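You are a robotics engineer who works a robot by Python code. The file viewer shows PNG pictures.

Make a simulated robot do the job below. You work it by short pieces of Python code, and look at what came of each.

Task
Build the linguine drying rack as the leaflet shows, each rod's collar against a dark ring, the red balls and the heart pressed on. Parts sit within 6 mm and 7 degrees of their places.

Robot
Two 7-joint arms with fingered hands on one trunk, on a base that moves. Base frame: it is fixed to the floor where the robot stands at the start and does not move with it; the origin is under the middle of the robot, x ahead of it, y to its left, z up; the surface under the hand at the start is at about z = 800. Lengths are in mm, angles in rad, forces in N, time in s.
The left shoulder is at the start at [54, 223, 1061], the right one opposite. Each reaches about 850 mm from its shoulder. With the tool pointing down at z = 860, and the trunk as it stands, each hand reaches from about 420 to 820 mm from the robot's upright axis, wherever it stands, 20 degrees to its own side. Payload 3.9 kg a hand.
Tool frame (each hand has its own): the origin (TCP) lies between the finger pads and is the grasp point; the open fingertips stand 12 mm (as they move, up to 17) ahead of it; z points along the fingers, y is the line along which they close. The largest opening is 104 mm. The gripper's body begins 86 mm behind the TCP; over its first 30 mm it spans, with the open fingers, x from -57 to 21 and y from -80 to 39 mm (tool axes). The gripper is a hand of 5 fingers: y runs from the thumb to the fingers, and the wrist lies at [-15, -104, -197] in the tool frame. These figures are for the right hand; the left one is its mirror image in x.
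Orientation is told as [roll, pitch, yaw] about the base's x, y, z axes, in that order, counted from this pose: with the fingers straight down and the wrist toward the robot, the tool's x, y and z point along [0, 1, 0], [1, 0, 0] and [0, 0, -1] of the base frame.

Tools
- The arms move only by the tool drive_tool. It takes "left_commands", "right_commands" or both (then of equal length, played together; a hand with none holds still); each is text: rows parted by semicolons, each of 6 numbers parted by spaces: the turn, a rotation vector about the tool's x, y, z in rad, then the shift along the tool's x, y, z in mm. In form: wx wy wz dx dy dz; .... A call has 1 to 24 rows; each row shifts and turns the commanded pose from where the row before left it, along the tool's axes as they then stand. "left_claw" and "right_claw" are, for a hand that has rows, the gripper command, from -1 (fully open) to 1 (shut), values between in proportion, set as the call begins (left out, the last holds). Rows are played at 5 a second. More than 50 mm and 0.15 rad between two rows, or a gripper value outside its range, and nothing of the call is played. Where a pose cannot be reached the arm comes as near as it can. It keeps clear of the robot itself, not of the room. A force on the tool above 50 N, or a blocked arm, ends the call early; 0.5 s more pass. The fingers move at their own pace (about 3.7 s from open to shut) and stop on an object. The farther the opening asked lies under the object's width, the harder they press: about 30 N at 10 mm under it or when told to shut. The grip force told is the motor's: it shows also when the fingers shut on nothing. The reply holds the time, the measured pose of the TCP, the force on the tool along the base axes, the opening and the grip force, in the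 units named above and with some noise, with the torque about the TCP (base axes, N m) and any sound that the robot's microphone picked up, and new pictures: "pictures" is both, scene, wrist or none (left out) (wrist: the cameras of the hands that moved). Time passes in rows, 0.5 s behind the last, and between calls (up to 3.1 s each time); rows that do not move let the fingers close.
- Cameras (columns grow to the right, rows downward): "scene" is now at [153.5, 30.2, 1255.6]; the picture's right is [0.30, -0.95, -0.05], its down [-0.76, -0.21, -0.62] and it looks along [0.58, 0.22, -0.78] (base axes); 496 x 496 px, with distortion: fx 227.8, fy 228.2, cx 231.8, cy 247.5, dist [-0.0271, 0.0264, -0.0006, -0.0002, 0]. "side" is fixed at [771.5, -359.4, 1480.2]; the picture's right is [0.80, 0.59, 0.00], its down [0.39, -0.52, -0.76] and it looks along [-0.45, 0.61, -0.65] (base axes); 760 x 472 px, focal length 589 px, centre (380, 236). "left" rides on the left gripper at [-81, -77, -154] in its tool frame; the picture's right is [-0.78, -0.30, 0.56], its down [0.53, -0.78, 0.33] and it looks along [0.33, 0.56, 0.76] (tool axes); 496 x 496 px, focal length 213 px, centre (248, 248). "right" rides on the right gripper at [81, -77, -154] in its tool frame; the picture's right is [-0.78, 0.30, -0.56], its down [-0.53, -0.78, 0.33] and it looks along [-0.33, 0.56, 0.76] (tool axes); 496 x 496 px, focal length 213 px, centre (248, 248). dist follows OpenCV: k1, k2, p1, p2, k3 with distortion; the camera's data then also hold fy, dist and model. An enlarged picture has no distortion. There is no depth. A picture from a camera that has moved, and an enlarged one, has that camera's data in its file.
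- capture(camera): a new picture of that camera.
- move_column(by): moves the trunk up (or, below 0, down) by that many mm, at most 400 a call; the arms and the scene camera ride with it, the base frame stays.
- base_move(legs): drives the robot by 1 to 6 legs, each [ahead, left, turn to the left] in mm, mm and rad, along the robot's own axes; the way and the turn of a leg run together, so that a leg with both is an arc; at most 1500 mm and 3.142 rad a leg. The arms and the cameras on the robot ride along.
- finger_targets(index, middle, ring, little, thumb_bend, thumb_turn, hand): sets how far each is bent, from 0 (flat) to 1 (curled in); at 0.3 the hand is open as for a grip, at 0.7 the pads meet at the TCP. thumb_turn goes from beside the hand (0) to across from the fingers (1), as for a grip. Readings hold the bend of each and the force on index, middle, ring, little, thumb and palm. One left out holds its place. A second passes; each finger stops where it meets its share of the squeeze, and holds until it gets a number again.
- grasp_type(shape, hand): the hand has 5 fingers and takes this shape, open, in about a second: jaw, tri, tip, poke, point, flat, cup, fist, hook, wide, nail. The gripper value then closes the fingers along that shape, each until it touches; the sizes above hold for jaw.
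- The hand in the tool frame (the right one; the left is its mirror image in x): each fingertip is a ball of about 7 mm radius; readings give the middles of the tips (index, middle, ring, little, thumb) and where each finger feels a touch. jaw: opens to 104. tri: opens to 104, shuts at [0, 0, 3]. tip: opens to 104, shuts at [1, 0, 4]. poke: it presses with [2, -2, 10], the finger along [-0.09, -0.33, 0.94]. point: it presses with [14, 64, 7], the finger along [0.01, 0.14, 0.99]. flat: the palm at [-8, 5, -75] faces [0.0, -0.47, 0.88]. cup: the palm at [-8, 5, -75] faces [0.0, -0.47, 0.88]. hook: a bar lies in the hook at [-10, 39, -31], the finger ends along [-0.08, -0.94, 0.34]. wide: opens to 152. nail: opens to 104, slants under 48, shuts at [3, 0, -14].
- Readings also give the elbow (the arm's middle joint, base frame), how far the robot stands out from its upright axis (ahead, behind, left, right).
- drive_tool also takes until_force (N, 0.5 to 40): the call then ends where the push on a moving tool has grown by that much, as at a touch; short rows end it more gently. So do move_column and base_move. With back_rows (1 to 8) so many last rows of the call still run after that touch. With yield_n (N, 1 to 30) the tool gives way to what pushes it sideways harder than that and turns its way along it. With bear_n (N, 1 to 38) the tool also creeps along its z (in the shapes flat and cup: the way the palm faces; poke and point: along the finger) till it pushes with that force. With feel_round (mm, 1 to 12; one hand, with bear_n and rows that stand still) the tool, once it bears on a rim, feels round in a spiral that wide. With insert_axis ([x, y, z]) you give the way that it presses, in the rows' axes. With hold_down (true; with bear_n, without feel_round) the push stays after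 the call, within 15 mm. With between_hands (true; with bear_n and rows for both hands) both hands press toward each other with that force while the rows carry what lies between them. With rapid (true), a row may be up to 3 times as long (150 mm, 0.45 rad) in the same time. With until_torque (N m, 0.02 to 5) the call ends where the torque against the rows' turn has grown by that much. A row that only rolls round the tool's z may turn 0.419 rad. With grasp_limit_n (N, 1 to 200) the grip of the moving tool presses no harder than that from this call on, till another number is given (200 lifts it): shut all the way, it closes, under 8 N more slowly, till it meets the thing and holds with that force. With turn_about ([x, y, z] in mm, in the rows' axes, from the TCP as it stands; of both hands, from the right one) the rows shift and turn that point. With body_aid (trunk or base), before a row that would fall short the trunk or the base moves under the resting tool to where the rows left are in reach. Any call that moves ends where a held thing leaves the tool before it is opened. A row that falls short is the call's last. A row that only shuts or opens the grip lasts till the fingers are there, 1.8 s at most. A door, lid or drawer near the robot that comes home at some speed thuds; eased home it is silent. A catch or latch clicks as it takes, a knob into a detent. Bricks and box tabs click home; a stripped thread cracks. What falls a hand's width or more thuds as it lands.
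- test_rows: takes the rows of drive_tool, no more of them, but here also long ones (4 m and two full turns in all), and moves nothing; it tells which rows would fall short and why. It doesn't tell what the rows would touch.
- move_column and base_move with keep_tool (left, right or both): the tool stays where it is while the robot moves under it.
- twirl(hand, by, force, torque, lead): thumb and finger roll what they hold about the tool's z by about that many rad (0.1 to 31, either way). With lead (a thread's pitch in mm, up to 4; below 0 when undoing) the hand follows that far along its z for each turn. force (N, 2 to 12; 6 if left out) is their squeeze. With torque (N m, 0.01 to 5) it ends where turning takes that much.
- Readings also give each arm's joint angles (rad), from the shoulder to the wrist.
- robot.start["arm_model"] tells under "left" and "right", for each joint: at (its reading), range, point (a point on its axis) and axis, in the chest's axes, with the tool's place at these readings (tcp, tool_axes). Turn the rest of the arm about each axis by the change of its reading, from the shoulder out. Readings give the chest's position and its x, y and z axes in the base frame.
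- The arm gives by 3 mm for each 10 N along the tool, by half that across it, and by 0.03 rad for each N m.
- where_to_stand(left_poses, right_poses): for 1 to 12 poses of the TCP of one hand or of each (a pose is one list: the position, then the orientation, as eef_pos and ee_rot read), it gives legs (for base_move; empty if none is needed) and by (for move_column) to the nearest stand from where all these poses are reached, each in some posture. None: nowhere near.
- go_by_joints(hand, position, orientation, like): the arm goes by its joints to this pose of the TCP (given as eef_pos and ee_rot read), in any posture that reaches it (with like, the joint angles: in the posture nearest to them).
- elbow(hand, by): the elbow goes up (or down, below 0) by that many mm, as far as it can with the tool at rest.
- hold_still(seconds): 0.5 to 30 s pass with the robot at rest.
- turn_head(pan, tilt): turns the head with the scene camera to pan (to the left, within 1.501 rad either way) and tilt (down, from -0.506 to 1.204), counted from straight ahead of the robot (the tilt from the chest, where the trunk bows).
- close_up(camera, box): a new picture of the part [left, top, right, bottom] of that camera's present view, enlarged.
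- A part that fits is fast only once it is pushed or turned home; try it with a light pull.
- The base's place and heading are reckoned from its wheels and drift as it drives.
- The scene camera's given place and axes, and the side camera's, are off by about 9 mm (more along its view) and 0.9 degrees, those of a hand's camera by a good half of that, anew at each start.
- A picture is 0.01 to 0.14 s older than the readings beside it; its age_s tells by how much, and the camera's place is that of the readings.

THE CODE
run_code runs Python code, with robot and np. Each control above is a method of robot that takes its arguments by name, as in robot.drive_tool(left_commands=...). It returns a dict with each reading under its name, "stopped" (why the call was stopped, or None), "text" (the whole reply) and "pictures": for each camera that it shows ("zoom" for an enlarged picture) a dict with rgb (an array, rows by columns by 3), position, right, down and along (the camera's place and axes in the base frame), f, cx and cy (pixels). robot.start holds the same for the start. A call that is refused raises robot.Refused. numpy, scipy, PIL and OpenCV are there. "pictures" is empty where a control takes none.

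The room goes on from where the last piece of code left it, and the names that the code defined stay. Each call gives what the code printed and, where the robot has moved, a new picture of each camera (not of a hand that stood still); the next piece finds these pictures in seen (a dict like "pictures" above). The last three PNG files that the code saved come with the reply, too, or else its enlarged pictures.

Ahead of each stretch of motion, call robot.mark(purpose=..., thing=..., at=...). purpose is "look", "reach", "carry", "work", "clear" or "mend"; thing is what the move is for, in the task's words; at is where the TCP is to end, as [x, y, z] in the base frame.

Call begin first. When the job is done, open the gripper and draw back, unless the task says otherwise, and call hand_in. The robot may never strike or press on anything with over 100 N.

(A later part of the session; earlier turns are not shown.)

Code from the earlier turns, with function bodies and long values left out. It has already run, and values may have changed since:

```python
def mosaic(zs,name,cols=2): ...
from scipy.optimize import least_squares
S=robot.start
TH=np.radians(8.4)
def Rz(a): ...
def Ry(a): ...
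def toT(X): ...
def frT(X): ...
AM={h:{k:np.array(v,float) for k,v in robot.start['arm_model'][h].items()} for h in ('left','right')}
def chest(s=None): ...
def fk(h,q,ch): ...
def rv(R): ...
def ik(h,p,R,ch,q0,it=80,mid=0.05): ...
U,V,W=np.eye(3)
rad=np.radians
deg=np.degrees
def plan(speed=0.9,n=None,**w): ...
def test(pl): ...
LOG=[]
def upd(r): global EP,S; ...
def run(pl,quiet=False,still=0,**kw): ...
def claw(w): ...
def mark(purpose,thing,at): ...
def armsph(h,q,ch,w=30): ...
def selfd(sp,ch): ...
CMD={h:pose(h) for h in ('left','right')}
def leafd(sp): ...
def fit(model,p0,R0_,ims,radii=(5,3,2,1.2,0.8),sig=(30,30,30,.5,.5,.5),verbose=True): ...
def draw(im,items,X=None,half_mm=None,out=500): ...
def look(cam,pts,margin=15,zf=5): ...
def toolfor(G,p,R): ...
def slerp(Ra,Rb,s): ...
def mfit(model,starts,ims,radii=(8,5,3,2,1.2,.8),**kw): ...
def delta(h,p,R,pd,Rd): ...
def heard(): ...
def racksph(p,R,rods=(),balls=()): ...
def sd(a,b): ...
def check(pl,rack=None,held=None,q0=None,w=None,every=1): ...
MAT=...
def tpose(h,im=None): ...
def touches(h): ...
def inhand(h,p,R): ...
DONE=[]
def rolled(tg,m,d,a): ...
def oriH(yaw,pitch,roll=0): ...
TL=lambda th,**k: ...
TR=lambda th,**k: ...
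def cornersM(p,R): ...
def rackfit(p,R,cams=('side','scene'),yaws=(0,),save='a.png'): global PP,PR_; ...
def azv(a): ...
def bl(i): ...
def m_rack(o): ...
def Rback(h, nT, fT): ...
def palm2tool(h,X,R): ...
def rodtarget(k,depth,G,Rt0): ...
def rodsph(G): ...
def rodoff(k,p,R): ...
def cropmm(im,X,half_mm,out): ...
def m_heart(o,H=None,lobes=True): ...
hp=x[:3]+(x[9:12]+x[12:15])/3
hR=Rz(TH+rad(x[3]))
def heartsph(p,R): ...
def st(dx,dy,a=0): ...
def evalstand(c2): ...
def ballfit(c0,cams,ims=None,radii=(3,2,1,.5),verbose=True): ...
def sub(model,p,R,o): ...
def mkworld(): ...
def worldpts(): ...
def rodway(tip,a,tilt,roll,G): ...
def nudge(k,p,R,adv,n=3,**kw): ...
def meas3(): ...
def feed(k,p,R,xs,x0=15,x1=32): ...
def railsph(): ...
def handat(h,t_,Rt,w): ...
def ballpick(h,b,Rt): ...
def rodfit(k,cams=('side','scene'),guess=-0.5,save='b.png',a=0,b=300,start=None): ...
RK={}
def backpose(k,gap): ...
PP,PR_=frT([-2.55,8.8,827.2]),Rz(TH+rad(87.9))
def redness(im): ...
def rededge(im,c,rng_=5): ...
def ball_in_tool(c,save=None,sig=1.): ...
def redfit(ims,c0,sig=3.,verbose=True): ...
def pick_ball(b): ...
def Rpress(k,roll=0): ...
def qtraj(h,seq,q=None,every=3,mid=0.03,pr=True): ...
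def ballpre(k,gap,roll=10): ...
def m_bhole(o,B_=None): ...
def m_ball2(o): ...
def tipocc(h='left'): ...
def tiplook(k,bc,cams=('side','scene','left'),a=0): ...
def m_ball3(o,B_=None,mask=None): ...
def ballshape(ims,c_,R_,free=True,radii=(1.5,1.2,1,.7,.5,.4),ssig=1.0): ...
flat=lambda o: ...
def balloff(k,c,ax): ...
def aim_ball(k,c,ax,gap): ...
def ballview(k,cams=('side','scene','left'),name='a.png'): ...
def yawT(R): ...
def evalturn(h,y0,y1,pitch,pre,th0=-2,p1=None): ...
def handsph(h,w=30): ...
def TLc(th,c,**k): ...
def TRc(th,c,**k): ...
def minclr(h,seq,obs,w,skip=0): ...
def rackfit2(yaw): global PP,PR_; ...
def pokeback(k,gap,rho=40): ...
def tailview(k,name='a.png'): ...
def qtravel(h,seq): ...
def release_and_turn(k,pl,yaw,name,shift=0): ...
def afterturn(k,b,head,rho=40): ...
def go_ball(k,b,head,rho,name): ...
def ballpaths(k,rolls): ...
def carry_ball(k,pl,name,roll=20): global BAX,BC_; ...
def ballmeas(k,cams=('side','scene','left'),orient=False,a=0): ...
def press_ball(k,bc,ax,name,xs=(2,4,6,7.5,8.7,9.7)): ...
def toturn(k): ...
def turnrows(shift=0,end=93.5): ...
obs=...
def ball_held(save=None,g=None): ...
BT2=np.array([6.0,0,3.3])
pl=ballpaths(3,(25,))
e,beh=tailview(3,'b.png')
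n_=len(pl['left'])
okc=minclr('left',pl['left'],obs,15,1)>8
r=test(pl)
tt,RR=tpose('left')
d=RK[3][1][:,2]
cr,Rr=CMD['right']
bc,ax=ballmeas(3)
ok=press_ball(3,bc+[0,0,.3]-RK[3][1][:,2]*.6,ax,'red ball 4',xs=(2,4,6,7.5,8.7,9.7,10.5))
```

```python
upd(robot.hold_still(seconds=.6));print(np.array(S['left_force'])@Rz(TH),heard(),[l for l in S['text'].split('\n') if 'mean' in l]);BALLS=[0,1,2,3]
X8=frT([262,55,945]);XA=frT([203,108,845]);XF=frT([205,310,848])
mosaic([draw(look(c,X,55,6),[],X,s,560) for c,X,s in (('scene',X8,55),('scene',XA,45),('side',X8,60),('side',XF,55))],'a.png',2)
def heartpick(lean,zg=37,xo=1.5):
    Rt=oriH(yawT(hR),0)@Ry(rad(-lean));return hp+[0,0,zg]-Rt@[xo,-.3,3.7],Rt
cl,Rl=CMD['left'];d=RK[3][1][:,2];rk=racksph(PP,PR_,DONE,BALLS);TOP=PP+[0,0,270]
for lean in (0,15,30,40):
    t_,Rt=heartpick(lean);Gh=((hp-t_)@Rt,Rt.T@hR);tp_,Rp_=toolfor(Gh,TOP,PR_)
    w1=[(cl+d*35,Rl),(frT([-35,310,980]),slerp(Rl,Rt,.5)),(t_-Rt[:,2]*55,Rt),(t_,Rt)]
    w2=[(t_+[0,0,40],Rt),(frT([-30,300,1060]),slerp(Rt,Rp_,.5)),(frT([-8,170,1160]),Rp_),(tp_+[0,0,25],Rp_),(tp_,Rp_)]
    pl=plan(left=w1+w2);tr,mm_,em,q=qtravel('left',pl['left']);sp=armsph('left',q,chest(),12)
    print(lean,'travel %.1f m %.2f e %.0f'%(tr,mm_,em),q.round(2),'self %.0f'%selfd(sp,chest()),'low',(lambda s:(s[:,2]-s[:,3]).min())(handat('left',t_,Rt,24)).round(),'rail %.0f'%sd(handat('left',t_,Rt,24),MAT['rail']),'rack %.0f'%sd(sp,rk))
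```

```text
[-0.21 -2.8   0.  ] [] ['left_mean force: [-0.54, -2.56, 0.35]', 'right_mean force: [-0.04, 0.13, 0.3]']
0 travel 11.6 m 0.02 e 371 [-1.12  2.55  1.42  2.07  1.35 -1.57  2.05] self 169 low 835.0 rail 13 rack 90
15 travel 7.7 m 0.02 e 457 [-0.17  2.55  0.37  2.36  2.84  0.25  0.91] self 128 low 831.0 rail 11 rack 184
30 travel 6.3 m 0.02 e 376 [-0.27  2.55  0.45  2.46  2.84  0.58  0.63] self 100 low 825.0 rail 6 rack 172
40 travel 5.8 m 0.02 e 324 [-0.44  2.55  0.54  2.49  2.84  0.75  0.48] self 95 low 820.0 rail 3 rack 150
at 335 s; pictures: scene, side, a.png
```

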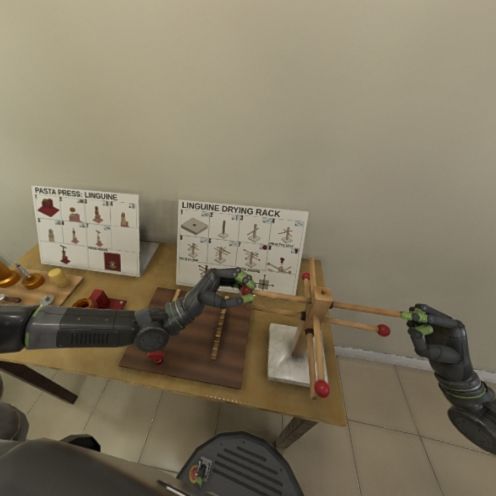

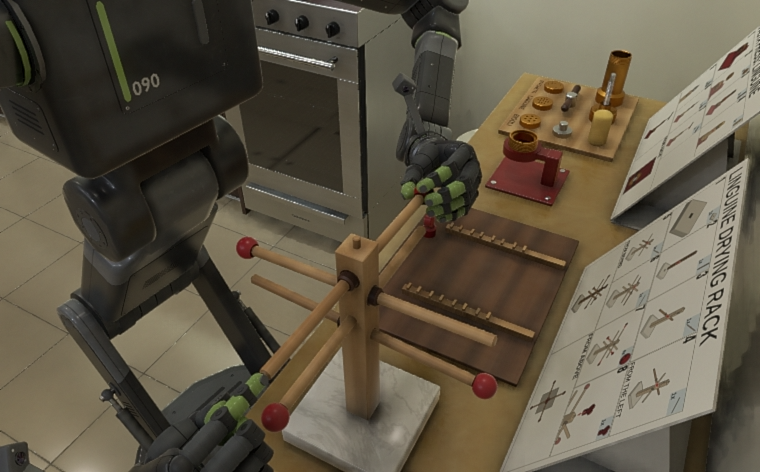

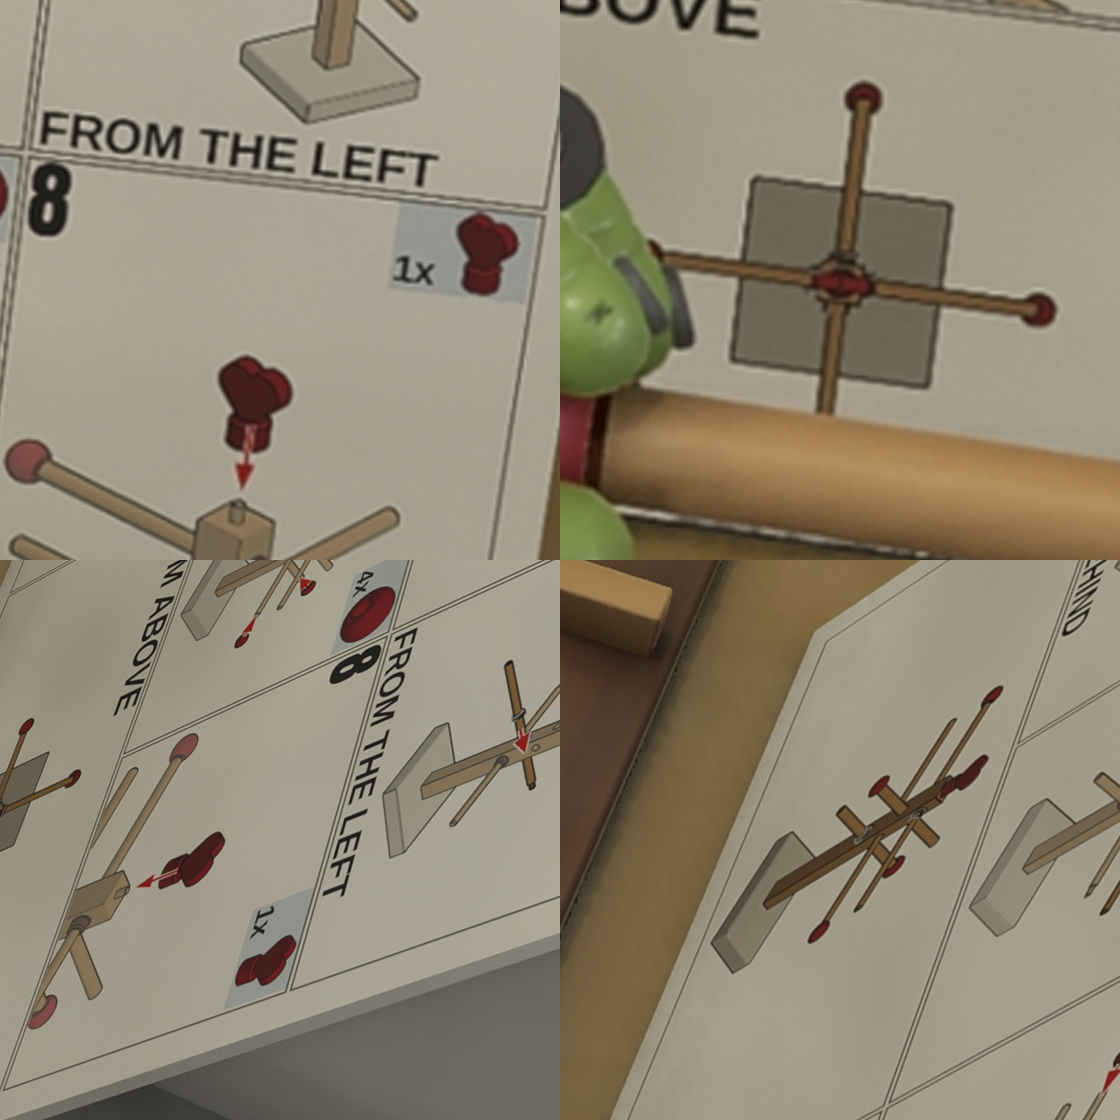

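```python
def heartways(lean,u1,u2,f1=.5):
    t_,Rt=heartpick(lean);Gh=((hp-t_)@Rt,Rt.T@hR);tp_,Rp_=toolfor(Gh,TOP,PR_)
    w1=[(cl+d*35,Rl),(frT([u1,300,960]),slerp(Rl,Rt,f1)),(t_-Rt[:,2]*45,Rt),(t_-Rt[:,2]*30,Rt)]
    w2=[(t_+[0,0,25],Rt),(frT([u2,290,980]),slerp(Rt,Rp_,.7)),(frT([u2,170,1130]),Rp_),(tp_+Rz(TH)@[12,35,38],Rp_),(tp_+[0,0,22],Rp_)]
    return w1,(t_,Rt),w2,(tp_,Rp_)
for lean in (0,15,25):
    for u1 in (0,30):
        for u2 in (60,110):
            w1,g,w2,f=heartways(lean,u1,u2);a=qtravel('left',plan(left=w1+[g])['left']);b=qtravel('left',plan(left=w1+[g]+w2+[f])['left'])
            print(lean,u1,u2,'pick tr %.1f m %.2f e %.0f'%a[:3],a[3].round(2),'| all tr %.1f m %.2f e %.0f'%b[:3],b[3].round(2),'self %.0f'%selfd(armsph('left',b[3],chest(),12),chest()))
```

```text
0 0 60 pick tr 4.8 m 0.02 e 254 [ 0.1   1.35 -1.06  2.44  2.84  1.25 -1.4 ] | all tr 8.9 m 0.02 e 393 [ 0.67 -0.38 -0.57  1.97  2.36  1.99 -2.91] self 69
0 0 110 pick tr 4.8 m 0.02 e 254 [ 0.1   1.35 -1.06  2.44  2.84  1.25 -1.4 ] | all tr 9.0 m 0.02 e 401 [ 0.67 -0.38 -0.57  1.97  2.36  1.99 -2.91] self 69
0 30 60 pick tr 4.9 m 0.02 e 257 [ 0.43  1.37 -1.42  2.44  2.84  1.25 -1.32] | all tr 9.1 m 0.02 e 447 [ 0.67 -0.38 -0.57  1.97  2.36  1.99 -2.91] self 69
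0 30 110 pick tr 4.9 m 0.02 e 257 [ 0.43  1.37 -1.42  2.44  2.84  1.25 -1.32] | all tr 9.1 m 0.02 e 462 [ 0.67 -0.38 -0.57  1.97  2.36  1.99 -2.91] self 69
15 0 60 pick tr 4.0 m 0.02 e 42 [ 0.05  1.51 -1.11  2.36  2.84  0.84 -1.02] | all tr 8.9 m 0.02 e 603 [ 0.63 -0.38 -0.53  2.12  2.67  1.99 -2.64] self 61
15 0 110 pick tr 4.0 m 0.02 e 42 [ 0.05  1.51 -1.11  2.36  2.84  0.84 -1.02] | all tr 9.0 m 0.02 e 605 [ 0.63 -0.38 -0.53  2.12  2.67  1.99 -2.64] self 61
15 30 60 pick tr 4.3 m 0.02 e 52 [ 0.02  1.51 -1.08  2.36  2.84  0.84 -1.02] | all tr 9.2 m 0.02 e 597 [ 0.63 -0.38 -0.53  2.12  2.67  1.99 -2.64] self 61
15 30 110 pick tr 4.3 m 0.02 e 52 [ 0.02  1.51 -1.08  2.36  2.84  0.84 -1.02] | all tr 9.2 m 0.02 e 598 [ 0.63 -0.38 -0.53  2.12  2.67  1.99 -2.64] self 61
25 0 60 pick tr 3.3 m 0.13 e 0 [ 0.24  1.57 -1.37  2.28  2.6   0.64 -0.65] | all tr 9.2 m 0.02 e 770 [ 0.58 -0.38 -0.5   2.21  2.84  1.99 -2.48] self 49
25 0 110 pick tr 3.3 m 0.13 e 0 [ 0.24  1.57 -1.37  2.28  2.6   0.64 -0.65] | all tr 9.5 m 0.02 e 754 [ 0.58 -0.38 -0.5   2.21  2.84  1.99 -2.48] self 49
25 30 60 pick tr 3.4 m 0.14 e 0 [ 0.25  1.57 -1.38  2.28  2.6   0.64 -0.65] | all tr 9.3 m 0.02 e 776 [ 0.58 -0.38 -0.5   2.21  2.84  1.99 -2.48] self 49
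25 30 110 pick tr 3.4 m 0.14 e 0 [ 0.25  1.57 -1.38  2.28  2.6   0.64 -0.65] | all tr 9.6 m 0.02 e 758 [ 0.58 -0.38 -0.5   2.21  2.84  1.99 -2.48] self 49
at 335 s; pictures: none, as the robot has not moved
```

```python
a=robot.capture(camera='side')['pictures']['side'];b=robot.capture(camera='scene')['pictures']['scene'];c=robot.capture(camera='left')['pictures']['left']
mosaic([a,b,c],'a.png',2)
```

```text
at 335 s; pictures: a.png
```

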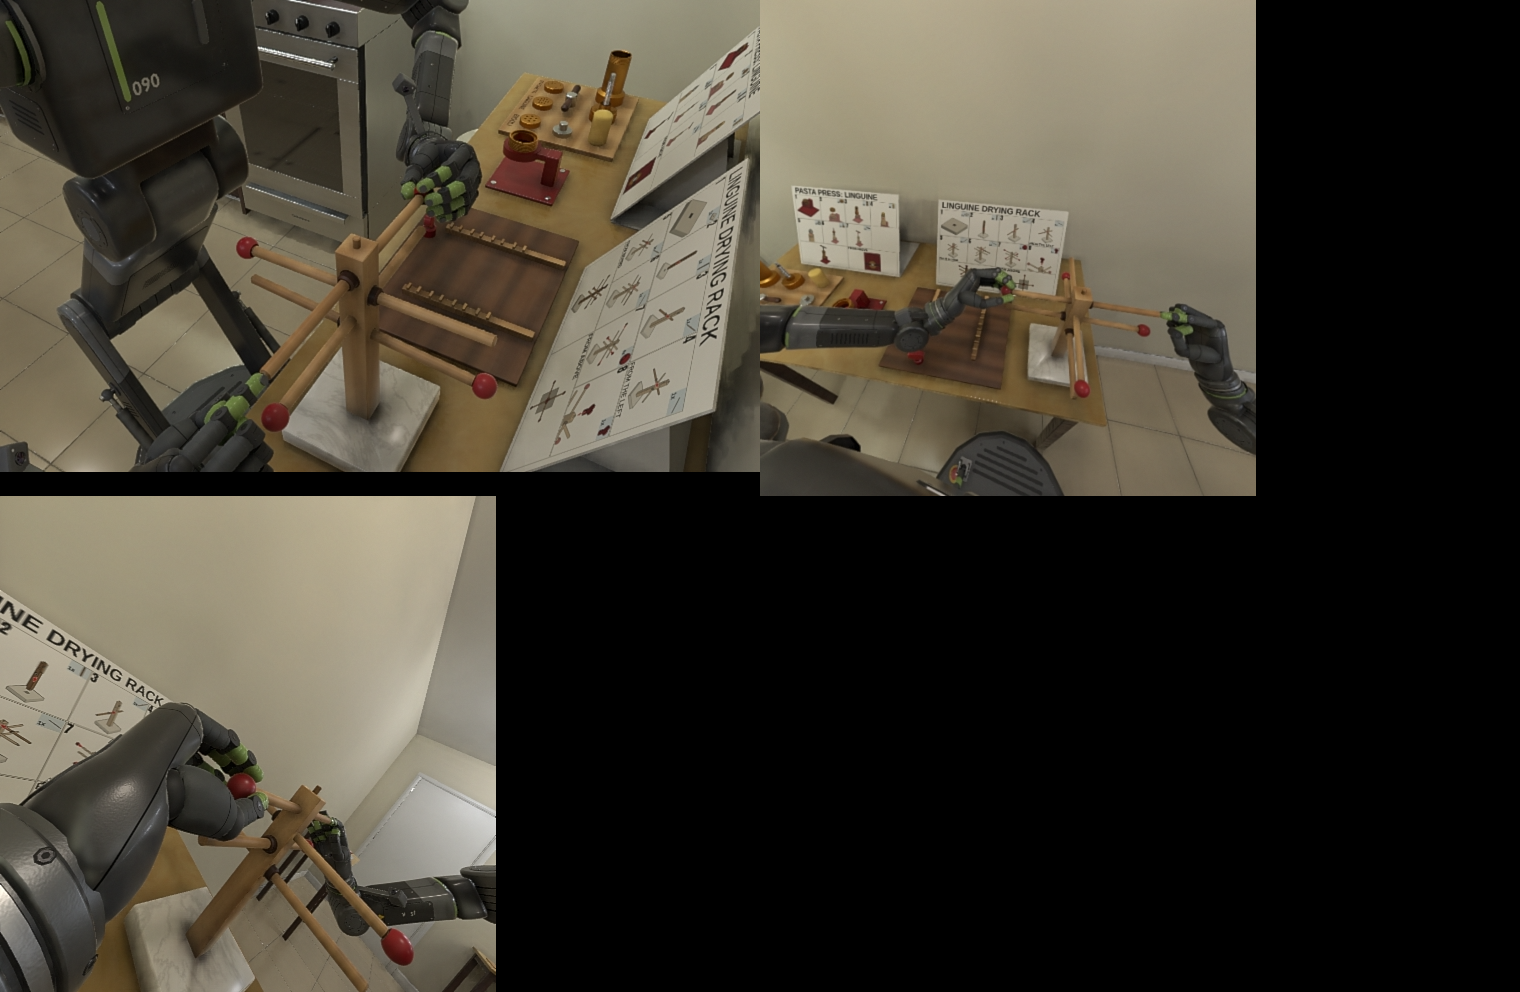

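```python
z1=robot.close_up(camera='side',box=[510,300,680,470])['pictures']['zoom'];z2=robot.close_up(camera='scene',box=[230,225,310,305])['pictures']['zoom']
mosaic([z1,z2],'a.png',2)
cl,Rl=CMD['left'];d=RK[3][1][:,2]
print(toT(cl),(Rz(TH).T@Rl).round(2))
ch=chest();q0=np.array(S['left_joint angles'])
rng=np.random.default_rng(1);lo,hi=AM['left']['range'].T
def sols(p,R,n=25):
    o=[]
    for i in range(n):
        q,e,m,P=ik('left',p,R,ch,np.clip(q0+rng.normal(0,1,7)*[.5,.5,.6,.4,1.5,1.3,1.5],lo,hi),120,.04)
        if e<1 and not any(np.abs(q-a[0]).max()<.3 for a in o): o.append((q,m,toT(P[3]).round(),toT(P[5]).round()))
    return sorted(o,key=lambda a:np.linalg.norm(a[0]-q0))
for lean in (0,12,25):
    t_,Rt=heartpick(lean);Gh=((hp-t_)@Rt,Rt.T@hR);tp_,Rp_=toolfor(Gh,TOP,PR_)
    print('lean',lean)
    for a in sols(t_,Rt)[:3]: print('  pick',a[0].round(2),round(a[1],2),a[2],a[3])
    for a in sols(tp_,Rp_)[:3]: print('  place',a[0].round(2),round(a[1],2),a[2],a[3])
# joint history of the last carry
for s in LOG[-22:]: print(s['clock'],toT(s['left_eef_pos']).round(),np.round(s['left_joint angles'],2))
```

```text
[   1.25  146.53 1073.6 ] [[ 0.42  0.91 -0.03]
 [-0.06 -0.01 -1.  ]
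 [-0.9   0.42  0.05]]
lean 0
  pick [ 0.18  1.36 -1.15  2.42 -0.04 -1.23  1.76] 0.09 [-259.  633. 1173.] [-184.  369. 1045.]
  pick [-0.61  0.45  0.07  2.42  0.05 -1.23  0.64] 0.09 [-459.  489. 1005.] [-184.  369. 1045.]
  place [ 2.08  0.12 -1.77  1.95  1.39 -1.51  1.97] 0.5 [ -40.  301. 1412.] [-105.   15. 1335.]
  place [ 2.13  0.11 -1.81  1.95 -1.72  1.45 -1.16] 0.51 [ -49.  298. 1427.] [-105.   15. 1335.]
lean 12
  pick [ 0.15  1.49 -1.19  2.38 -0.19 -0.91  2.04] 0.14 [-268.  643. 1215.] [-191.  409. 1038.]
  pick [-0.24  1.47 -0.79  2.38 -0.17 -0.91  1.98] 0.14 [-279.  644. 1208.] [-191.  409. 1038.]
  place [ 1.95  0.26 -1.67  2.08  1.22 -1.48  2.08] 0.44 [ -23.  345. 1374.] [-105.   57. 1328.]
  place [ 2.06  0.25 -1.77  2.08 -1.87  1.37 -1.03] 0.44 [ -36.  342. 1404.] [-105.   57. 1328.]
lean 25
  pick [ 0.17  1.57 -1.3   2.28  2.6   0.64 -0.65] 0.23 [-273.  646. 1240.] [-198.  451. 1020.]
  pick [-0.14  1.57 -0.99  2.28  2.6   0.64 -0.65] 0.23 [-273.  646. 1240.] [-198.  451. 1020.]
  pick [ 0.21  1.57 -1.34  2.28 -0.54 -0.64  2.49] 0.23 [-273.  646. 1240.] [-198.  451. 1020.]
  place [ 1.74  0.4  -1.53  2.2   1.   -1.47  2.14] 0.31 [ -11.  387. 1309.] [-105.   99. 1311.]
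  place [ 1.94  0.39 -1.71  2.2  -2.08  1.31 -0.9 ] 0.31 [ -25.  386. 1365.] [-105.   99. 1311.]
293.6 [  -2.  152. 1040.] [-0.03  0.95 -0.63  2.08  0.56  0.34  1.42]
294.9 [  -3.  153. 1041.] [-0.03  0.95 -0.62  2.08  0.56  0.34  1.43]
296.2 [  -2.  153. 1041.] [-0.03  0.95 -0.62  2.08  0.56  0.34  1.43]
300.5 [ 97.  82. 849.] [ 0.89  0.68 -1.44  1.44 -0.75  0.4   1.66]
302.1 [ 97.  82. 849.] [ 0.89  0.69 -1.44  1.44 -0.75  0.4   1.66]
307.5 [-56.  86. 816.] [ 0.7   0.81 -1.74  2.   -0.72 -0.51  1.58]
309.6 [-70. 244. 882.] [ 0.92  1.29 -1.86  2.43 -0.19 -0.75  1.4 ]
310.5 [-70. 244. 882.] [ 0.92  1.29 -1.86  2.43 -0.19 -0.74  1.4 ]
314.2 [-75. 323. 849.] [ 0.9   1.39 -1.85  2.39 -0.01 -0.82  1.4 ]
315.4 [-73. 325. 820.] [ 0.9   1.33 -1.92  2.3  -0.12 -0.79  1.49]
315.9 [-72. 324. 822.] [ 0.9   1.33 -1.92  2.3  -0.11 -0.79  1.48]
318.1 [-72. 324. 822.] [ 0.9   1.33 -1.92  2.3  -0.11 -0.79  1.48]
319.5 [-72. 324. 822.] [ 0.9   1.33 -1.92  2.3  -0.11 -0.79  1.48]
320.2 [-72. 329. 821.] [ 0.9   1.34 -1.92  2.29 -0.11 -0.77  1.48]
322.2 [-71. 330. 821.] [ 0.9   1.34 -1.92  2.29 -0.11 -0.77  1.48]
323.2 [-72. 331. 825.] [ 0.91  1.35 -1.92  2.3  -0.1  -0.78  1.47]
325.2 [-72. 331. 825.] [ 0.91  1.35 -1.92  2.3  -0.1  -0.77  1.47]
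329.6 [   1.  176. 1072.] [ 0.66  1.23 -1.44  2.1   1.13  0.72  1.  ]
330.7 [   4.  167. 1073.] [ 0.64  1.18 -1.44  2.08  1.14  0.76  0.99]
332.5 [   2.  156. 1074.] [ 0.64  1.16 -1.43  2.09  1.17  0.74  0.95]
334.4 [   0.  144. 1075.] [ 0.63  1.13 -1.41  2.1   1.2   0.71  0.9 ]
335.0 [   1.  144. 1074.] [ 0.63  1.13 -1.41  2.1   1.2   0.71  0.91]
at 335 s; pictures: a.png
```

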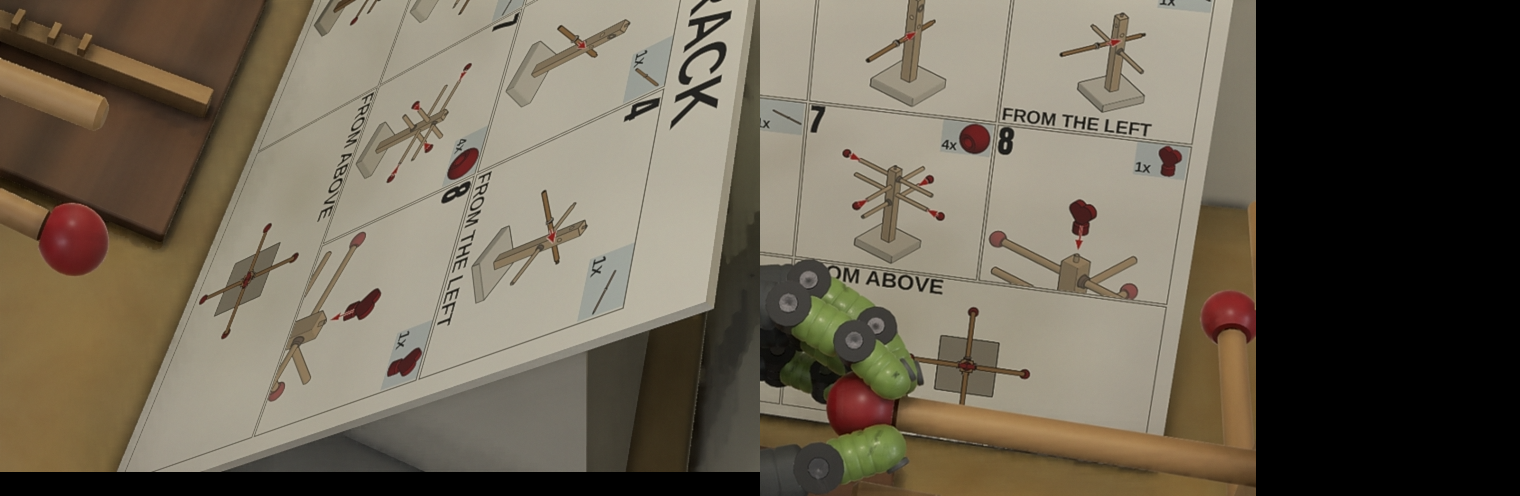

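```python
LEAN=20
t_,Rt=heartpick(LEAN);Gh=((hp-t_)@Rt,Rt.T@hR);tp_,Rp_=toolfor(Gh,TOP,PR_)
qa=ik('left',cl+d*35,Rl,ch,q0,40,.0)[0]
qb,e,m,P=ik('left',t_-Rt[:,2]*45,Rt,ch,[.6,1.55,-1.65,2.35,-.35,-.75,2.2],60,.0);print(qa.round(2),qb.round(2),e,m)
obs=racksph(PP,PR_,DONE,BALLS)
way=[]
for s in np.linspace(0,1,9):
    q=qa+(qb-qa)*s;p,R,P,A=fk('left',q,ch);way.append((p,R));sp=armsph('left',q,ch,33)
    print(round(s,2),toT(p).round(),'z',(R[:,2]@Rz(TH)).round(2),'y',(R[:,1]@Rz(TH)).round(2),'rack %.0f heart %.0f mat %.0f'%(sd(sp,obs),sd(sp,heartsph(hp,hR)),sd(sp,MAT['rail'])),'off slerp %.0f'%deg(np.linalg.norm(rv(R.T@slerp(Rl,Rt,s)))))
print('carry')
qc=ik('left',t_+[0,0,25],Rt,ch,qb,60,.0)[0];qd,e,m,P=ik('left',tp_+[0,0,30],Rp_,ch,[1.7,.35,-1.5,2.15,1.05,-1.47,2.1],60,0.);print(qc.round(2),qd.round(2),e,m)
for s in np.linspace(0,1,11):
    q=qc+(qd-qc)*s;p,R,P,A=fk('left',q,ch);sp=armsph('left',q,ch,12);hs=heartsph(p+R@Gh[0],R@Gh[1])
    print(round(s,2),toT(p).round(),'z',(R[:,2]@Rz(TH)).round(2),'y',(R[:,1]@Rz(TH)).round(2),'rack %.0f held %.0f self %.0f leaf %.0f'%(sd(sp,obs),sd(hs,obs),selfd(sp,ch),leafd(sp)),toT(P[3]).round())
```

```text
[ 0.65  1.22 -1.44  2.07  1.09  0.79  1.07] [ 0.61  1.71 -1.64  2.42 -0.29 -0.66  2.25] 0.000424399983278983 0.09378510292317621
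0.0 [   2.  182. 1074.] z [-0.03 -1.    0.05] y [ 0.91 -0.01  0.42] rack 10 heart 87 mat 126 off slerp 0
0.12 [ -34.  177. 1036.] z [-0.16 -0.98 -0.11] y [ 0.93 -0.19  0.32] rack 7 heart 93 mat 134 off slerp 11
0.25 [-65. 184. 995.] z [-0.25 -0.93 -0.28] y [ 0.93 -0.31  0.18] rack 31 heart 102 mat 132 off slerp 19
0.38 [-88. 203. 956.] z [-0.3  -0.85 -0.44] y [ 0.94 -0.35  0.04] rack 64 heart 98 mat 91 off slerp 23
0.5 [-103.  232.  921.] z [-0.31 -0.75 -0.58] y [ 0.94 -0.32 -0.09] rack 105 heart 68 mat 69 off slerp 25
0.62 [-109.  268.  895.] z [-0.28 -0.65 -0.71] y [ 0.96 -0.23 -0.16] rack 148 heart 36 mat 70 off slerp 23
0.75 [-106.  308.  880.] z [-0.2  -0.54 -0.81] y [ 0.98 -0.11 -0.17] rack 186 heart -0 mat 53 off slerp 19
0.88 [-96. 349. 878.] z [-0.09 -0.44 -0.89] y [ 0.99  0.03 -0.12] rack 209 heart -6 mat 39 off slerp 11
1.0 [-81. 388. 890.] z [ 0.06 -0.34 -0.94] y [0.99 0.17 0.  ] rack 216 heart 23 mat 50 off slerp 0
carry
[ 0.6   1.62 -1.65  2.39 -0.31 -0.73  2.25] [ 1.8   0.35 -1.46  2.13  1.13 -1.56  2.05] 8.411093933311415e-05 0.3807348575403271
0.0 [-78. 373. 873.] z [ 0.06 -0.34 -0.94] y [0.99 0.17 0.  ] rack 203 held 244 self 103 leaf 236 [-280.  648. 1252.]
0.1 [-31. 338. 884.] z [ 0.12 -0.39 -0.91] y [0.97 0.23 0.03] rack 155 held 199 self 123 leaf 202 [-252.  640. 1222.]
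0.2 [ 10. 300. 903.] z [ 0.15 -0.44 -0.88] y [0.96 0.27 0.03] rack 109 held 155 self 121 leaf 176 [-219.  627. 1199.]
0.3 [ 44. 259. 928.] z [ 0.17 -0.48 -0.86] y [0.96 0.3  0.02] rack 72 held 116 self 128 leaf 159 [-182.  608. 1185.]
0.4 [ 69. 215. 959.] z [ 0.17 -0.52 -0.84] y [0.96 0.3  0.01] rack 57 held 85 self 141 leaf 152 [-144.  584. 1181.]
0.5 [ 84. 171. 995.] z [ 0.15 -0.54 -0.83] y [ 0.96  0.28 -0.  ] rack 25 held 74 self 154 leaf 156 [-108.  555. 1186.]
0.6 [  87.  128. 1032.] z [ 0.12 -0.54 -0.83] y [ 0.97  0.24 -0.02] rack 22 held 70 self 160 leaf 171 [ -74.  523. 1202.]
0.7 [  80.   88. 1071.] z [ 0.09 -0.53 -0.84] y [ 0.98  0.19 -0.02] rack 44 held 59 self 165 leaf 195 [ -46.  488. 1226.]
0.8 [  61.   52. 1107.] z [ 0.05 -0.49 -0.87] y [ 0.99  0.13 -0.02] rack 39 held 39 self 162 leaf 227 [ -26.  450. 1257.]
0.9 [  34.   23. 1140.] z [ 0.02 -0.43 -0.9 ] y [ 1.    0.07 -0.01] rack 19 held 7 self 148 leaf 267 [ -14.  411. 1293.]
1.0 [  -1.    2. 1168.] z [-0.   -0.34 -0.94] y [ 1. -0.  0.] rack 35 held 5 self 122 leaf 311 [ -13.  371. 1332.]
at 335 s; pictures: none, as the robot has not moved
```

```python
from scipy.interpolate import PchipInterpolator
cp=np.array([cl+d*35,frT([-25,240,1030]),frT([-62,315,945]),frT([-78,372,905]),t_-Rt[:,2]*45])
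ss=np.r_[0,np.cumsum(np.linalg.norm(np.diff(cp,axis=0),axis=1))];ss/=ss[-1];cv_=PchipInterpolator(ss,cp)
way=[];q=qa.copy()
for s in np.linspace(0,1,13):
    qq=qa+(qb-qa)*s
    def rs(x): return fk('left',np.r_[qq[0],x,qq[4:]],ch)[0]-cv_(s)
    x=least_squares(rs,q[1:4]).x;q=np.r_[qq[0],x,qq[4:]];p,R,P,A=fk('left',q,ch);way.append((p,R));sp=armsph('left',q,ch,33)
    print(round(s,2),toT(p).round(),q.round(2),'rack %.0f heart %.0f mat %.0f'%(sd(sp,obs),sd(sp,heartsph(hp,hR)),sd(sp,MAT['rail'])),'off slerp %.0f'%deg(np.linalg.norm(rv(R.T@slerp(Rl,Rt,s)))))
way[0]=(cl+d*35,Rl);way[-1]=(t_-Rt[:,2]*45,Rt)
W1=way+[(t_-Rt[:,2]*30,Rt)]
pl1=plan(left=W1);print(len(pl1['left']));print(qtraj('left',pl1['left'],every=2))
W2=[(t_+[0,0,25],Rt),(frT([10,310,950]),slerp(Rt,Rp_,.3)),(frT([65,210,1070]),slerp(Rt,Rp_,.7)),(frT([50,80,1165]),Rp_),(tp_+Rz(TH)@[8,12,32],Rp_),(tp_+[0,0,22],Rp_)]
seq=[way[i] for i in (0,2,4,6,8,10,12)]+[(t_,Rt)]+W2+[(tp_,Rp_)]
test({'left':seq})
```

```text
0.0 [   2.  182. 1074.] [ 0.65  1.22 -1.44  2.07  1.09  0.79  1.07] rack 10 heart 87 mat 126 off slerp 0
0.08 [  -7.  201. 1061.] [ 0.65  1.33 -1.41  2.1   0.97  0.67  1.17] rack 23 heart 108 mat 146 off slerp 5
0.17 [ -15.  219. 1048.] [ 0.64  1.43 -1.38  2.14  0.86  0.55  1.27] rack 37 heart 133 mat 170 off slerp 10
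0.25 [ -23.  236. 1033.] [ 0.64  1.52 -1.36  2.18  0.74  0.43  1.36] rack 55 heart 155 mat 177 off slerp 13
0.33 [ -31.  253. 1017.] [ 0.64  1.58 -1.34  2.22  0.63  0.31  1.46] rack 77 heart 157 mat 167 off slerp 16
0.42 [ -39.  268. 1000.] [ 0.63  1.63 -1.34  2.26  0.51  0.19  1.56] rack 92 heart 142 mat 157 off slerp 17
0.5 [-47. 282. 981.] [ 0.63  1.66 -1.35  2.3   0.4   0.07  1.66] rack 110 heart 117 mat 146 off slerp 18
0.58 [-54. 297. 964.] [ 0.63  1.68 -1.37  2.33  0.28 -0.05  1.76] rack 131 heart 94 mat 126 off slerp 17
0.67 [-61. 313. 947.] [ 0.62  1.7  -1.41  2.37  0.17 -0.18  1.85] rack 154 heart 74 mat 106 off slerp 16
0.75 [-67. 331. 933.] [ 0.62  1.72 -1.45  2.4   0.05 -0.3   1.95] rack 176 heart 57 mat 89 off slerp 13
0.83 [-73. 351. 920.] [ 0.62  1.73 -1.5   2.42 -0.06 -0.42  2.05] rack 201 heart 44 mat 75 off slerp 9
0.92 [-78. 370. 906.] [ 0.61  1.73 -1.57  2.43 -0.18 -0.54  2.15] rack 214 heart 32 mat 61 off slerp 5
1.0 [-81. 388. 890.] [ 0.61  1.71 -1.64  2.42 -0.29 -0.66  2.25] rack 216 heart 23 mat 50 off slerp 0
15
    0 [ 0.63  1.18 -1.42  2.07  1.12  0.75  1.02] e0 elb [-200.  603. 1145.] wr [ -80.  362. 1006.]
    2 [ 0.67  1.36 -1.44  2.11  0.96  0.65  1.18] e0 elb [-226.  627. 1189.] wr [ -82.  414. 1030.]
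    4 [ 0.71  1.51 -1.44  2.17  0.77  0.45  1.34] e0 elb [-253.  641. 1228.] wr [ -92.  445. 1063.]
    6 [ 0.7   1.61 -1.4   2.25  0.54  0.23  1.54] e0 elb [-275.  647. 1256.] wr [-107.  458. 1089.]
    8 [ 0.65  1.68 -1.39  2.32  0.43 -0.02  1.61] e0 elb [-288.  648. 1272.] wr [-128.  457. 1099.]
    10 [ 0.89  1.72 -1.69  2.4   0.18 -0.3   1.81] e0 elb [-305.  650. 1274.] wr [-158.  453. 1097.]
    12 [ 0.9   1.73 -1.85  2.43 -0.15 -0.56  2.08] e0 elb [-312.  650. 1275.] wr [-190.  451. 1082.]
    14 [ 0.82  1.66 -1.87  2.39 -0.31 -0.68  2.24] e0 elb [-292.  649. 1260.] wr [-197.  446. 1056.]
(array([ 0.82,  1.66, -1.87,  2.39, -0.31, -0.68,  2.24]), np.float64(0.18941549971419347), np.float64(0.08275446237116713), np.float64(0.005227137135571409))
every row is in reach
left fingertips at the last pose, as now bent (base frame): [[505.0, -36.0, 1138.0], [507.0, -20.0, 1131.0], [498.0, -5.0, 1130.0], [497.0, 15.0, 1135.0], [482.0, -34.0, 1136.0]]
at 335 s; pictures: scene, side
```

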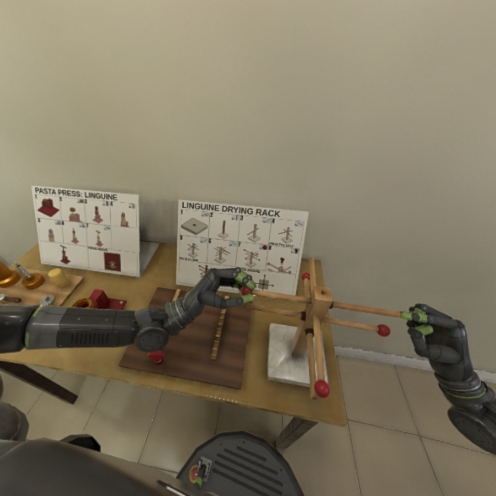

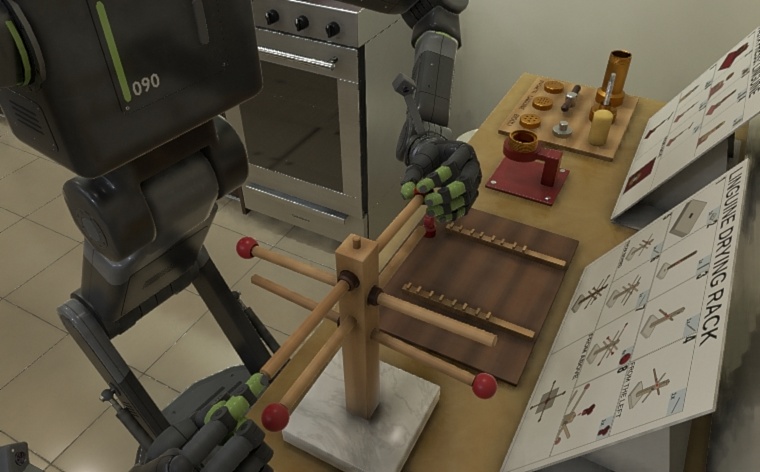

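```python
mark('clear','red ball',cl+d*35)
run({'left':[CMD['left']]},left_claw=claw(33),grasp_limit_n=30);touches('left')
cr,Rr=CMD['right']
WR=[(cr-d*35,Rr),(frT([-40,-290,1075]),Rr)]
pl1=plan(left=W1,right=WR);print(len(pl1['left']))
minclr('left',pl1['left'],obs,33);minclr('right',pl1['right'],obs,0)
check(pl1,obs,every=3)
```

```text
t 336.5 stopped: None
  > left joints allow a turn about the tool's z of: [6.283, -1.047]
  left T [   1.1   144.62 1074.3 ] err [-0.15 -1.91  0.7 ] [0.02 0.17 0.21] F [ 0.65 -0.4  -0.5 ] M [-0.01 -0.02 -0.02]
    w 33.0 gf 0.1 ff [0.1, 0.0, 0.0, 0.0, 0.0, 0.1] q [ 0.64  1.13 -1.41  2.1   1.2   0.72  0.91] elb [-189.  593. 1132.]
[[-6.2, 23.3, 4.2], [11.2, 24.5, 3.8], [26.5, 24.0, 0.2], [43.0, 25.6, -11.4], [0.0, -25.6, 3.4]] []
15
left rack [0, 22, 25, 37, 53, 71, 87, 103, 125, 150, 176, 204, 215, 216, 212] marble 229
right rack [-3, 5, 15, 25, 36, 46, 57, 68, 78, 89, 99, 110, 119, 126, 129] marble 203
0 l [2.0, 166.0, 1074.0] e0 m0.44 self148 leaf218 low948 rack-0 | r [-5.0, -160.0, 1067.0] e0 m0.59 self242 leaf294 low879 rack-3 arms298
3 l [-15.0, 219.0, 1047.0] e0 m0.37 self167 leaf224 low989 rack37 | r [-6.0, -192.0, 1067.0] e0 m0.59 self268 leaf313 low880 rack25 arms378
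6 l [-37.0, 263.0, 1006.0] e0 m0.27 self156 leaf228 low974 rack87 | r [-11.0, -223.0, 1068.0] e0 m0.56 self283 leaf337 low881 rack57 arms452
9 l [-60.0, 310.0, 949.0] e0 m0.15 self129 leaf232 low924 rack150 | r [-21.0, -253.0, 1070.0] e0 m0.52 self296 leaf365 low883 rack89 arms542
12 l [-79.0, 376.0, 903.0] e0 m0.08 self112 leaf242 low882 rack215 | r [-35.0, -281.0, 1074.0] e0 m0.47 self305 leaf381 low886 rack119 arms594
14 l [-80.0, 383.0, 876.0] e0 m0.12 self108 leaf232 low857 rack212 | r [-40.0, -290.0, 1075.0] e0 m0.46 self308 leaf386 low888 rack129 arms596
{'left': array([ 0.81,  1.65, -1.86,  2.39, -0.31, -0.68,  2.24]), 'right': array([ 0.72,  1.25, -1.53,  1.39, -2.25, -1.55, -1.53])}
at 336 s; pictures: scene, left, side
```

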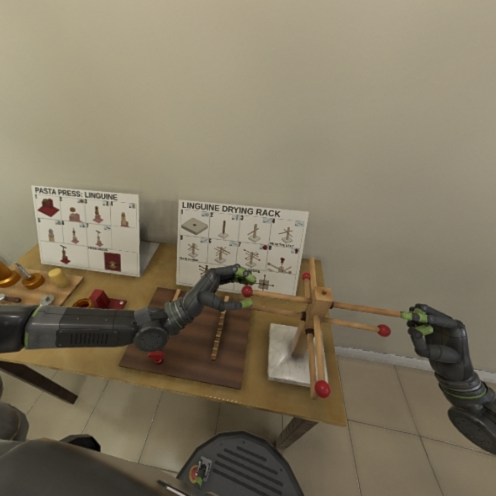

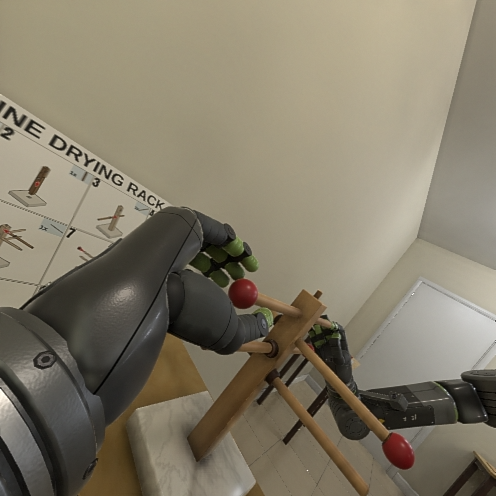

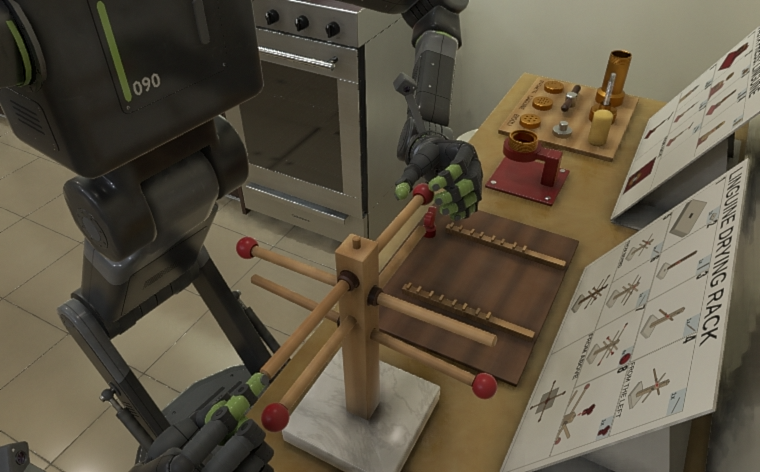

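```python
mark('reach','heart',t_)
run(pl1,left_claw=claw(32))
ims=[look(c,np.array([hp,hp+[0,0,51]]),25,{'side':6,'scene':6,'left':4}[c]) for c in ('side','scene','left')]
for im in ims: im['occ']=tipocc()
res={}
for nm,ii in (('all',ims),('fixed',ims[:2]),('left',ims[2:])):
    p,R=mfit(m_heart,[(hp,Rz(rad(a))@hR) for a in (-6,0,6)],ii,radii=(4,3,2,1,.6),sig=(10,10,.01 if nm!='all' else 1,1e-4,1e-4,.2));res[nm]=(p,R);print(nm,toT(p),yawT(R))
mosaic([draw(im,[(m_heart,*res['all'])],hp+[0,0,30],45,500) for im in ims],'a.png',3)
```

```text
t 340.5 stopped: None
  > left joints allow a turn about the tool's z of: [0.524, -1.396]
  > right joints allow a turn about the tool's z of: [1.222, -0.698]
  left T [-81.52 380.52 875.8 ] err [-1.34 -2.74 -0.29] [0.14 0.2  0.66] F [-0.07  0.21 -0.9 ] M [-0.   -0.01 -0.01]
    w 33.0 gf 0.1 ff [0.0, 0.0, 0.1, 0.0, 0.0, 0.0] q [ 1.15  1.67 -2.18  2.41 -0.26 -0.7   2.17] elb [-298.  656. 1251.]
  right T [ -39.79 -291.79 1074.5 ] err [ 0.21 -1.79 -0.5 ] [-0.04 -0.09 -0.03] F [-0.06  0.31  0.2 ] M [-0.01  0.    0.  ]
    w 0.1 gf 0.1 ff [0.0, 0.0, 0.0, 0.0, 0.1, 0.0] q [ 1.04  1.23 -1.98  1.38 -2.13 -1.66 -1.59] elb [-330. -428. 1185.]
  scores [np.float64(0.68), np.float64(0.68), np.float64(0.68)]
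  fit [('side', 70, 0.08), ('scene', 77, 0.21), ('left', 67, 0.19)] d [-0.02 -0.04  0.09] [ 0.   -0.    0.15]
all [-78.18 372.2  808.41] 9.464534230097174
  scores [np.float64(0.43), np.float64(0.43), np.float64(0.43)]
  fit [('side', 39, 0.82), ('scene', 77, 0.14)] d [0.31 0.24 0.  ] [ 0.   -0.    1.28]
fixed [-77.46 373.01 806.91] 9.093030859453773
  scores [np.float64(0.78), np.float64(0.78), np.float64(0.77)]
  fit [('left', 67, 0.07)] d [ 0. -0. -0.] [ 0. -0.  0.]
left [-77.86 372.36 806.9 ] 9.183131178686079
at 341 s; pictures: scene, right, left, side, a.png
```

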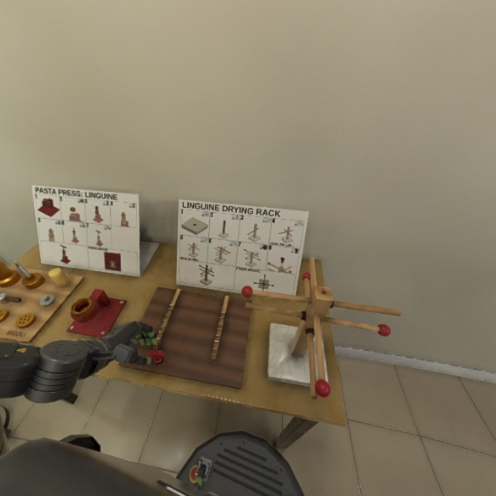

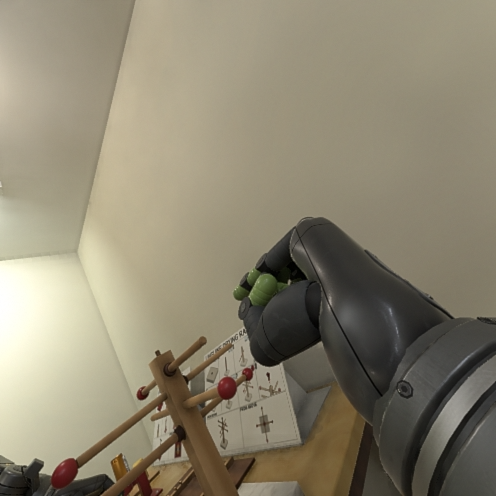

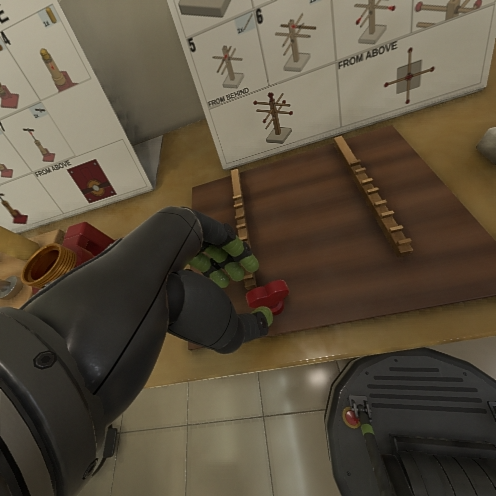

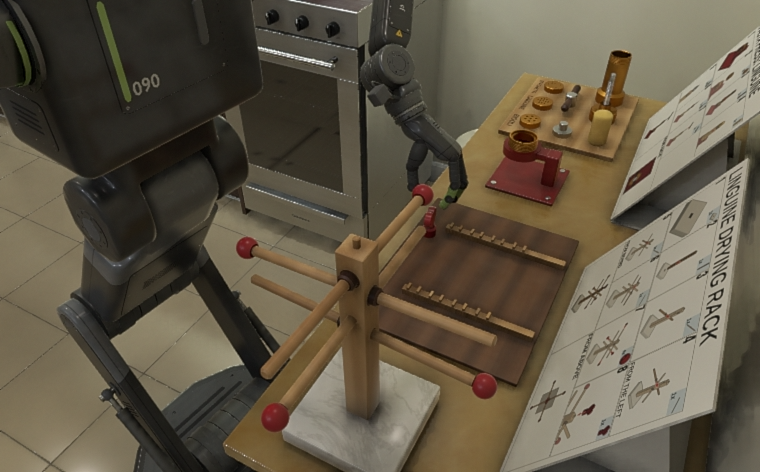

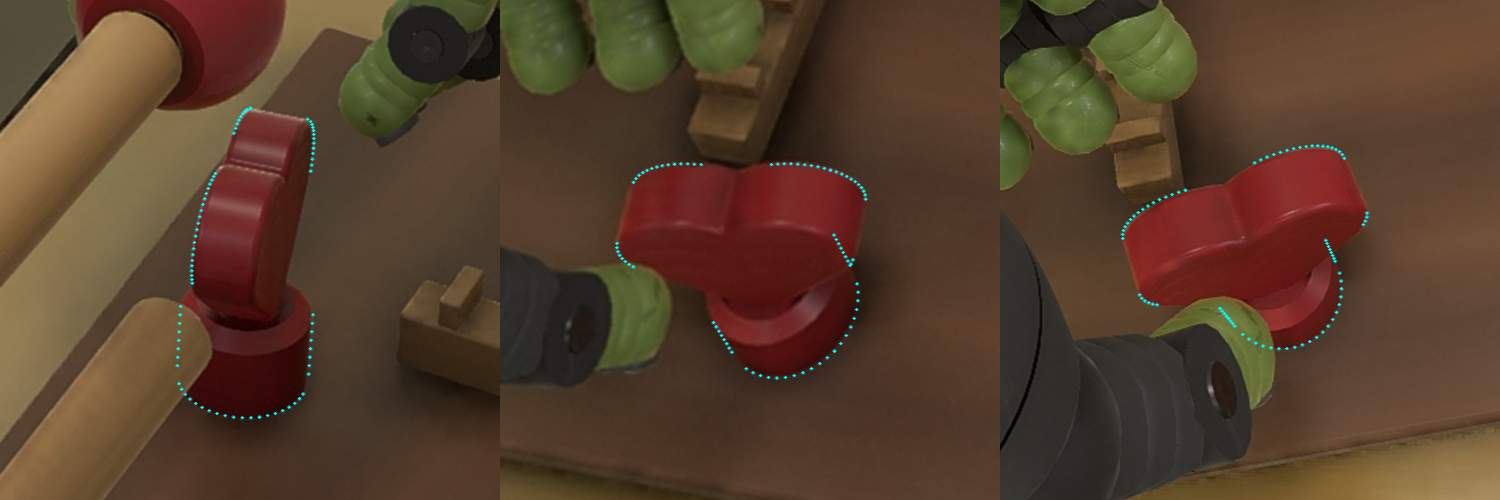

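```python
hp,hR=frT([-78.0,372.3,807.4]),Rz(TH+rad(9.3))
t_,Rt=heartpick(LEAN,37,0.3)
tn,Rn=tpose('left');print(toT(tn))
tg=delta('left',tn,Rn,t_,Rt)
print('rail',sd(handat('left',t_,Rt,30),MAT['rail']))
run(plan(left=[tg],n=4),left_claw=claw(24))
im=look('left',np.array([hp,hp+[0,0,51]]),25,4);im['occ']=tipocc()
p,R=fit(m_heart,hp,hR,[im],(3,2,1,.6),sig=(10,10,.01,1e-4,1e-4,.2));print(toT(p),yawT(R))
G=inhand('left',p+R@[0,0,37],R);print('pinch point in tool',G[0],'normal',G[1][:,0]);touches('left')
im2=look('scene',np.array([hp,hp+[0,0,51]]),35,6);im3=look('side',np.array([hp,hp+[0,0,51]]),35,6)
mosaic([draw(i,[(m_heart,p,R)],hp+[0,0,30],45,500) for i in (im3,im2,im)],'a.png',3)
```

```text
[-81.44 381.74 877.12]
rail 8.277108632346152
t 341.7 stopped: None
  > left joints allow a turn about the tool's z of: [0.524, -1.396]
  left T [-77.38 372.33 848.2 ] err [-0.8  -2.49  1.25] [-0.04  0.29  0.74] F [0.22 0.78 0.2 ] M [ 0.02 -0.    0.02]
    w 24.1 gf 0.1 ff [0.0, 0.0, 0.0, 0.0, 0.1, 0.1] q [ 1.12  1.55 -2.22  2.33 -0.39 -0.74  2.32] elb [-265.  646. 1236.]
  fit [('left', 52, 0.09)] d [ 0.87  1.01 -0.  ] [ 0.  -0.  -4.3]
[-77.31 373.44 807.4 ] 4.999670520632348
pinch point in tool [1.69 0.49 3.14] normal [-0.07  1.    0.03]
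[[-6.0, 18.2, 4.2], [10.7, 18.8, 4.3], [28.0, 19.7, 0.1], [42.7, 21.6, -11.8], [-0.3, -19.0, 2.9]] []
at 342 s; pictures: scene, left, side, a.png
```

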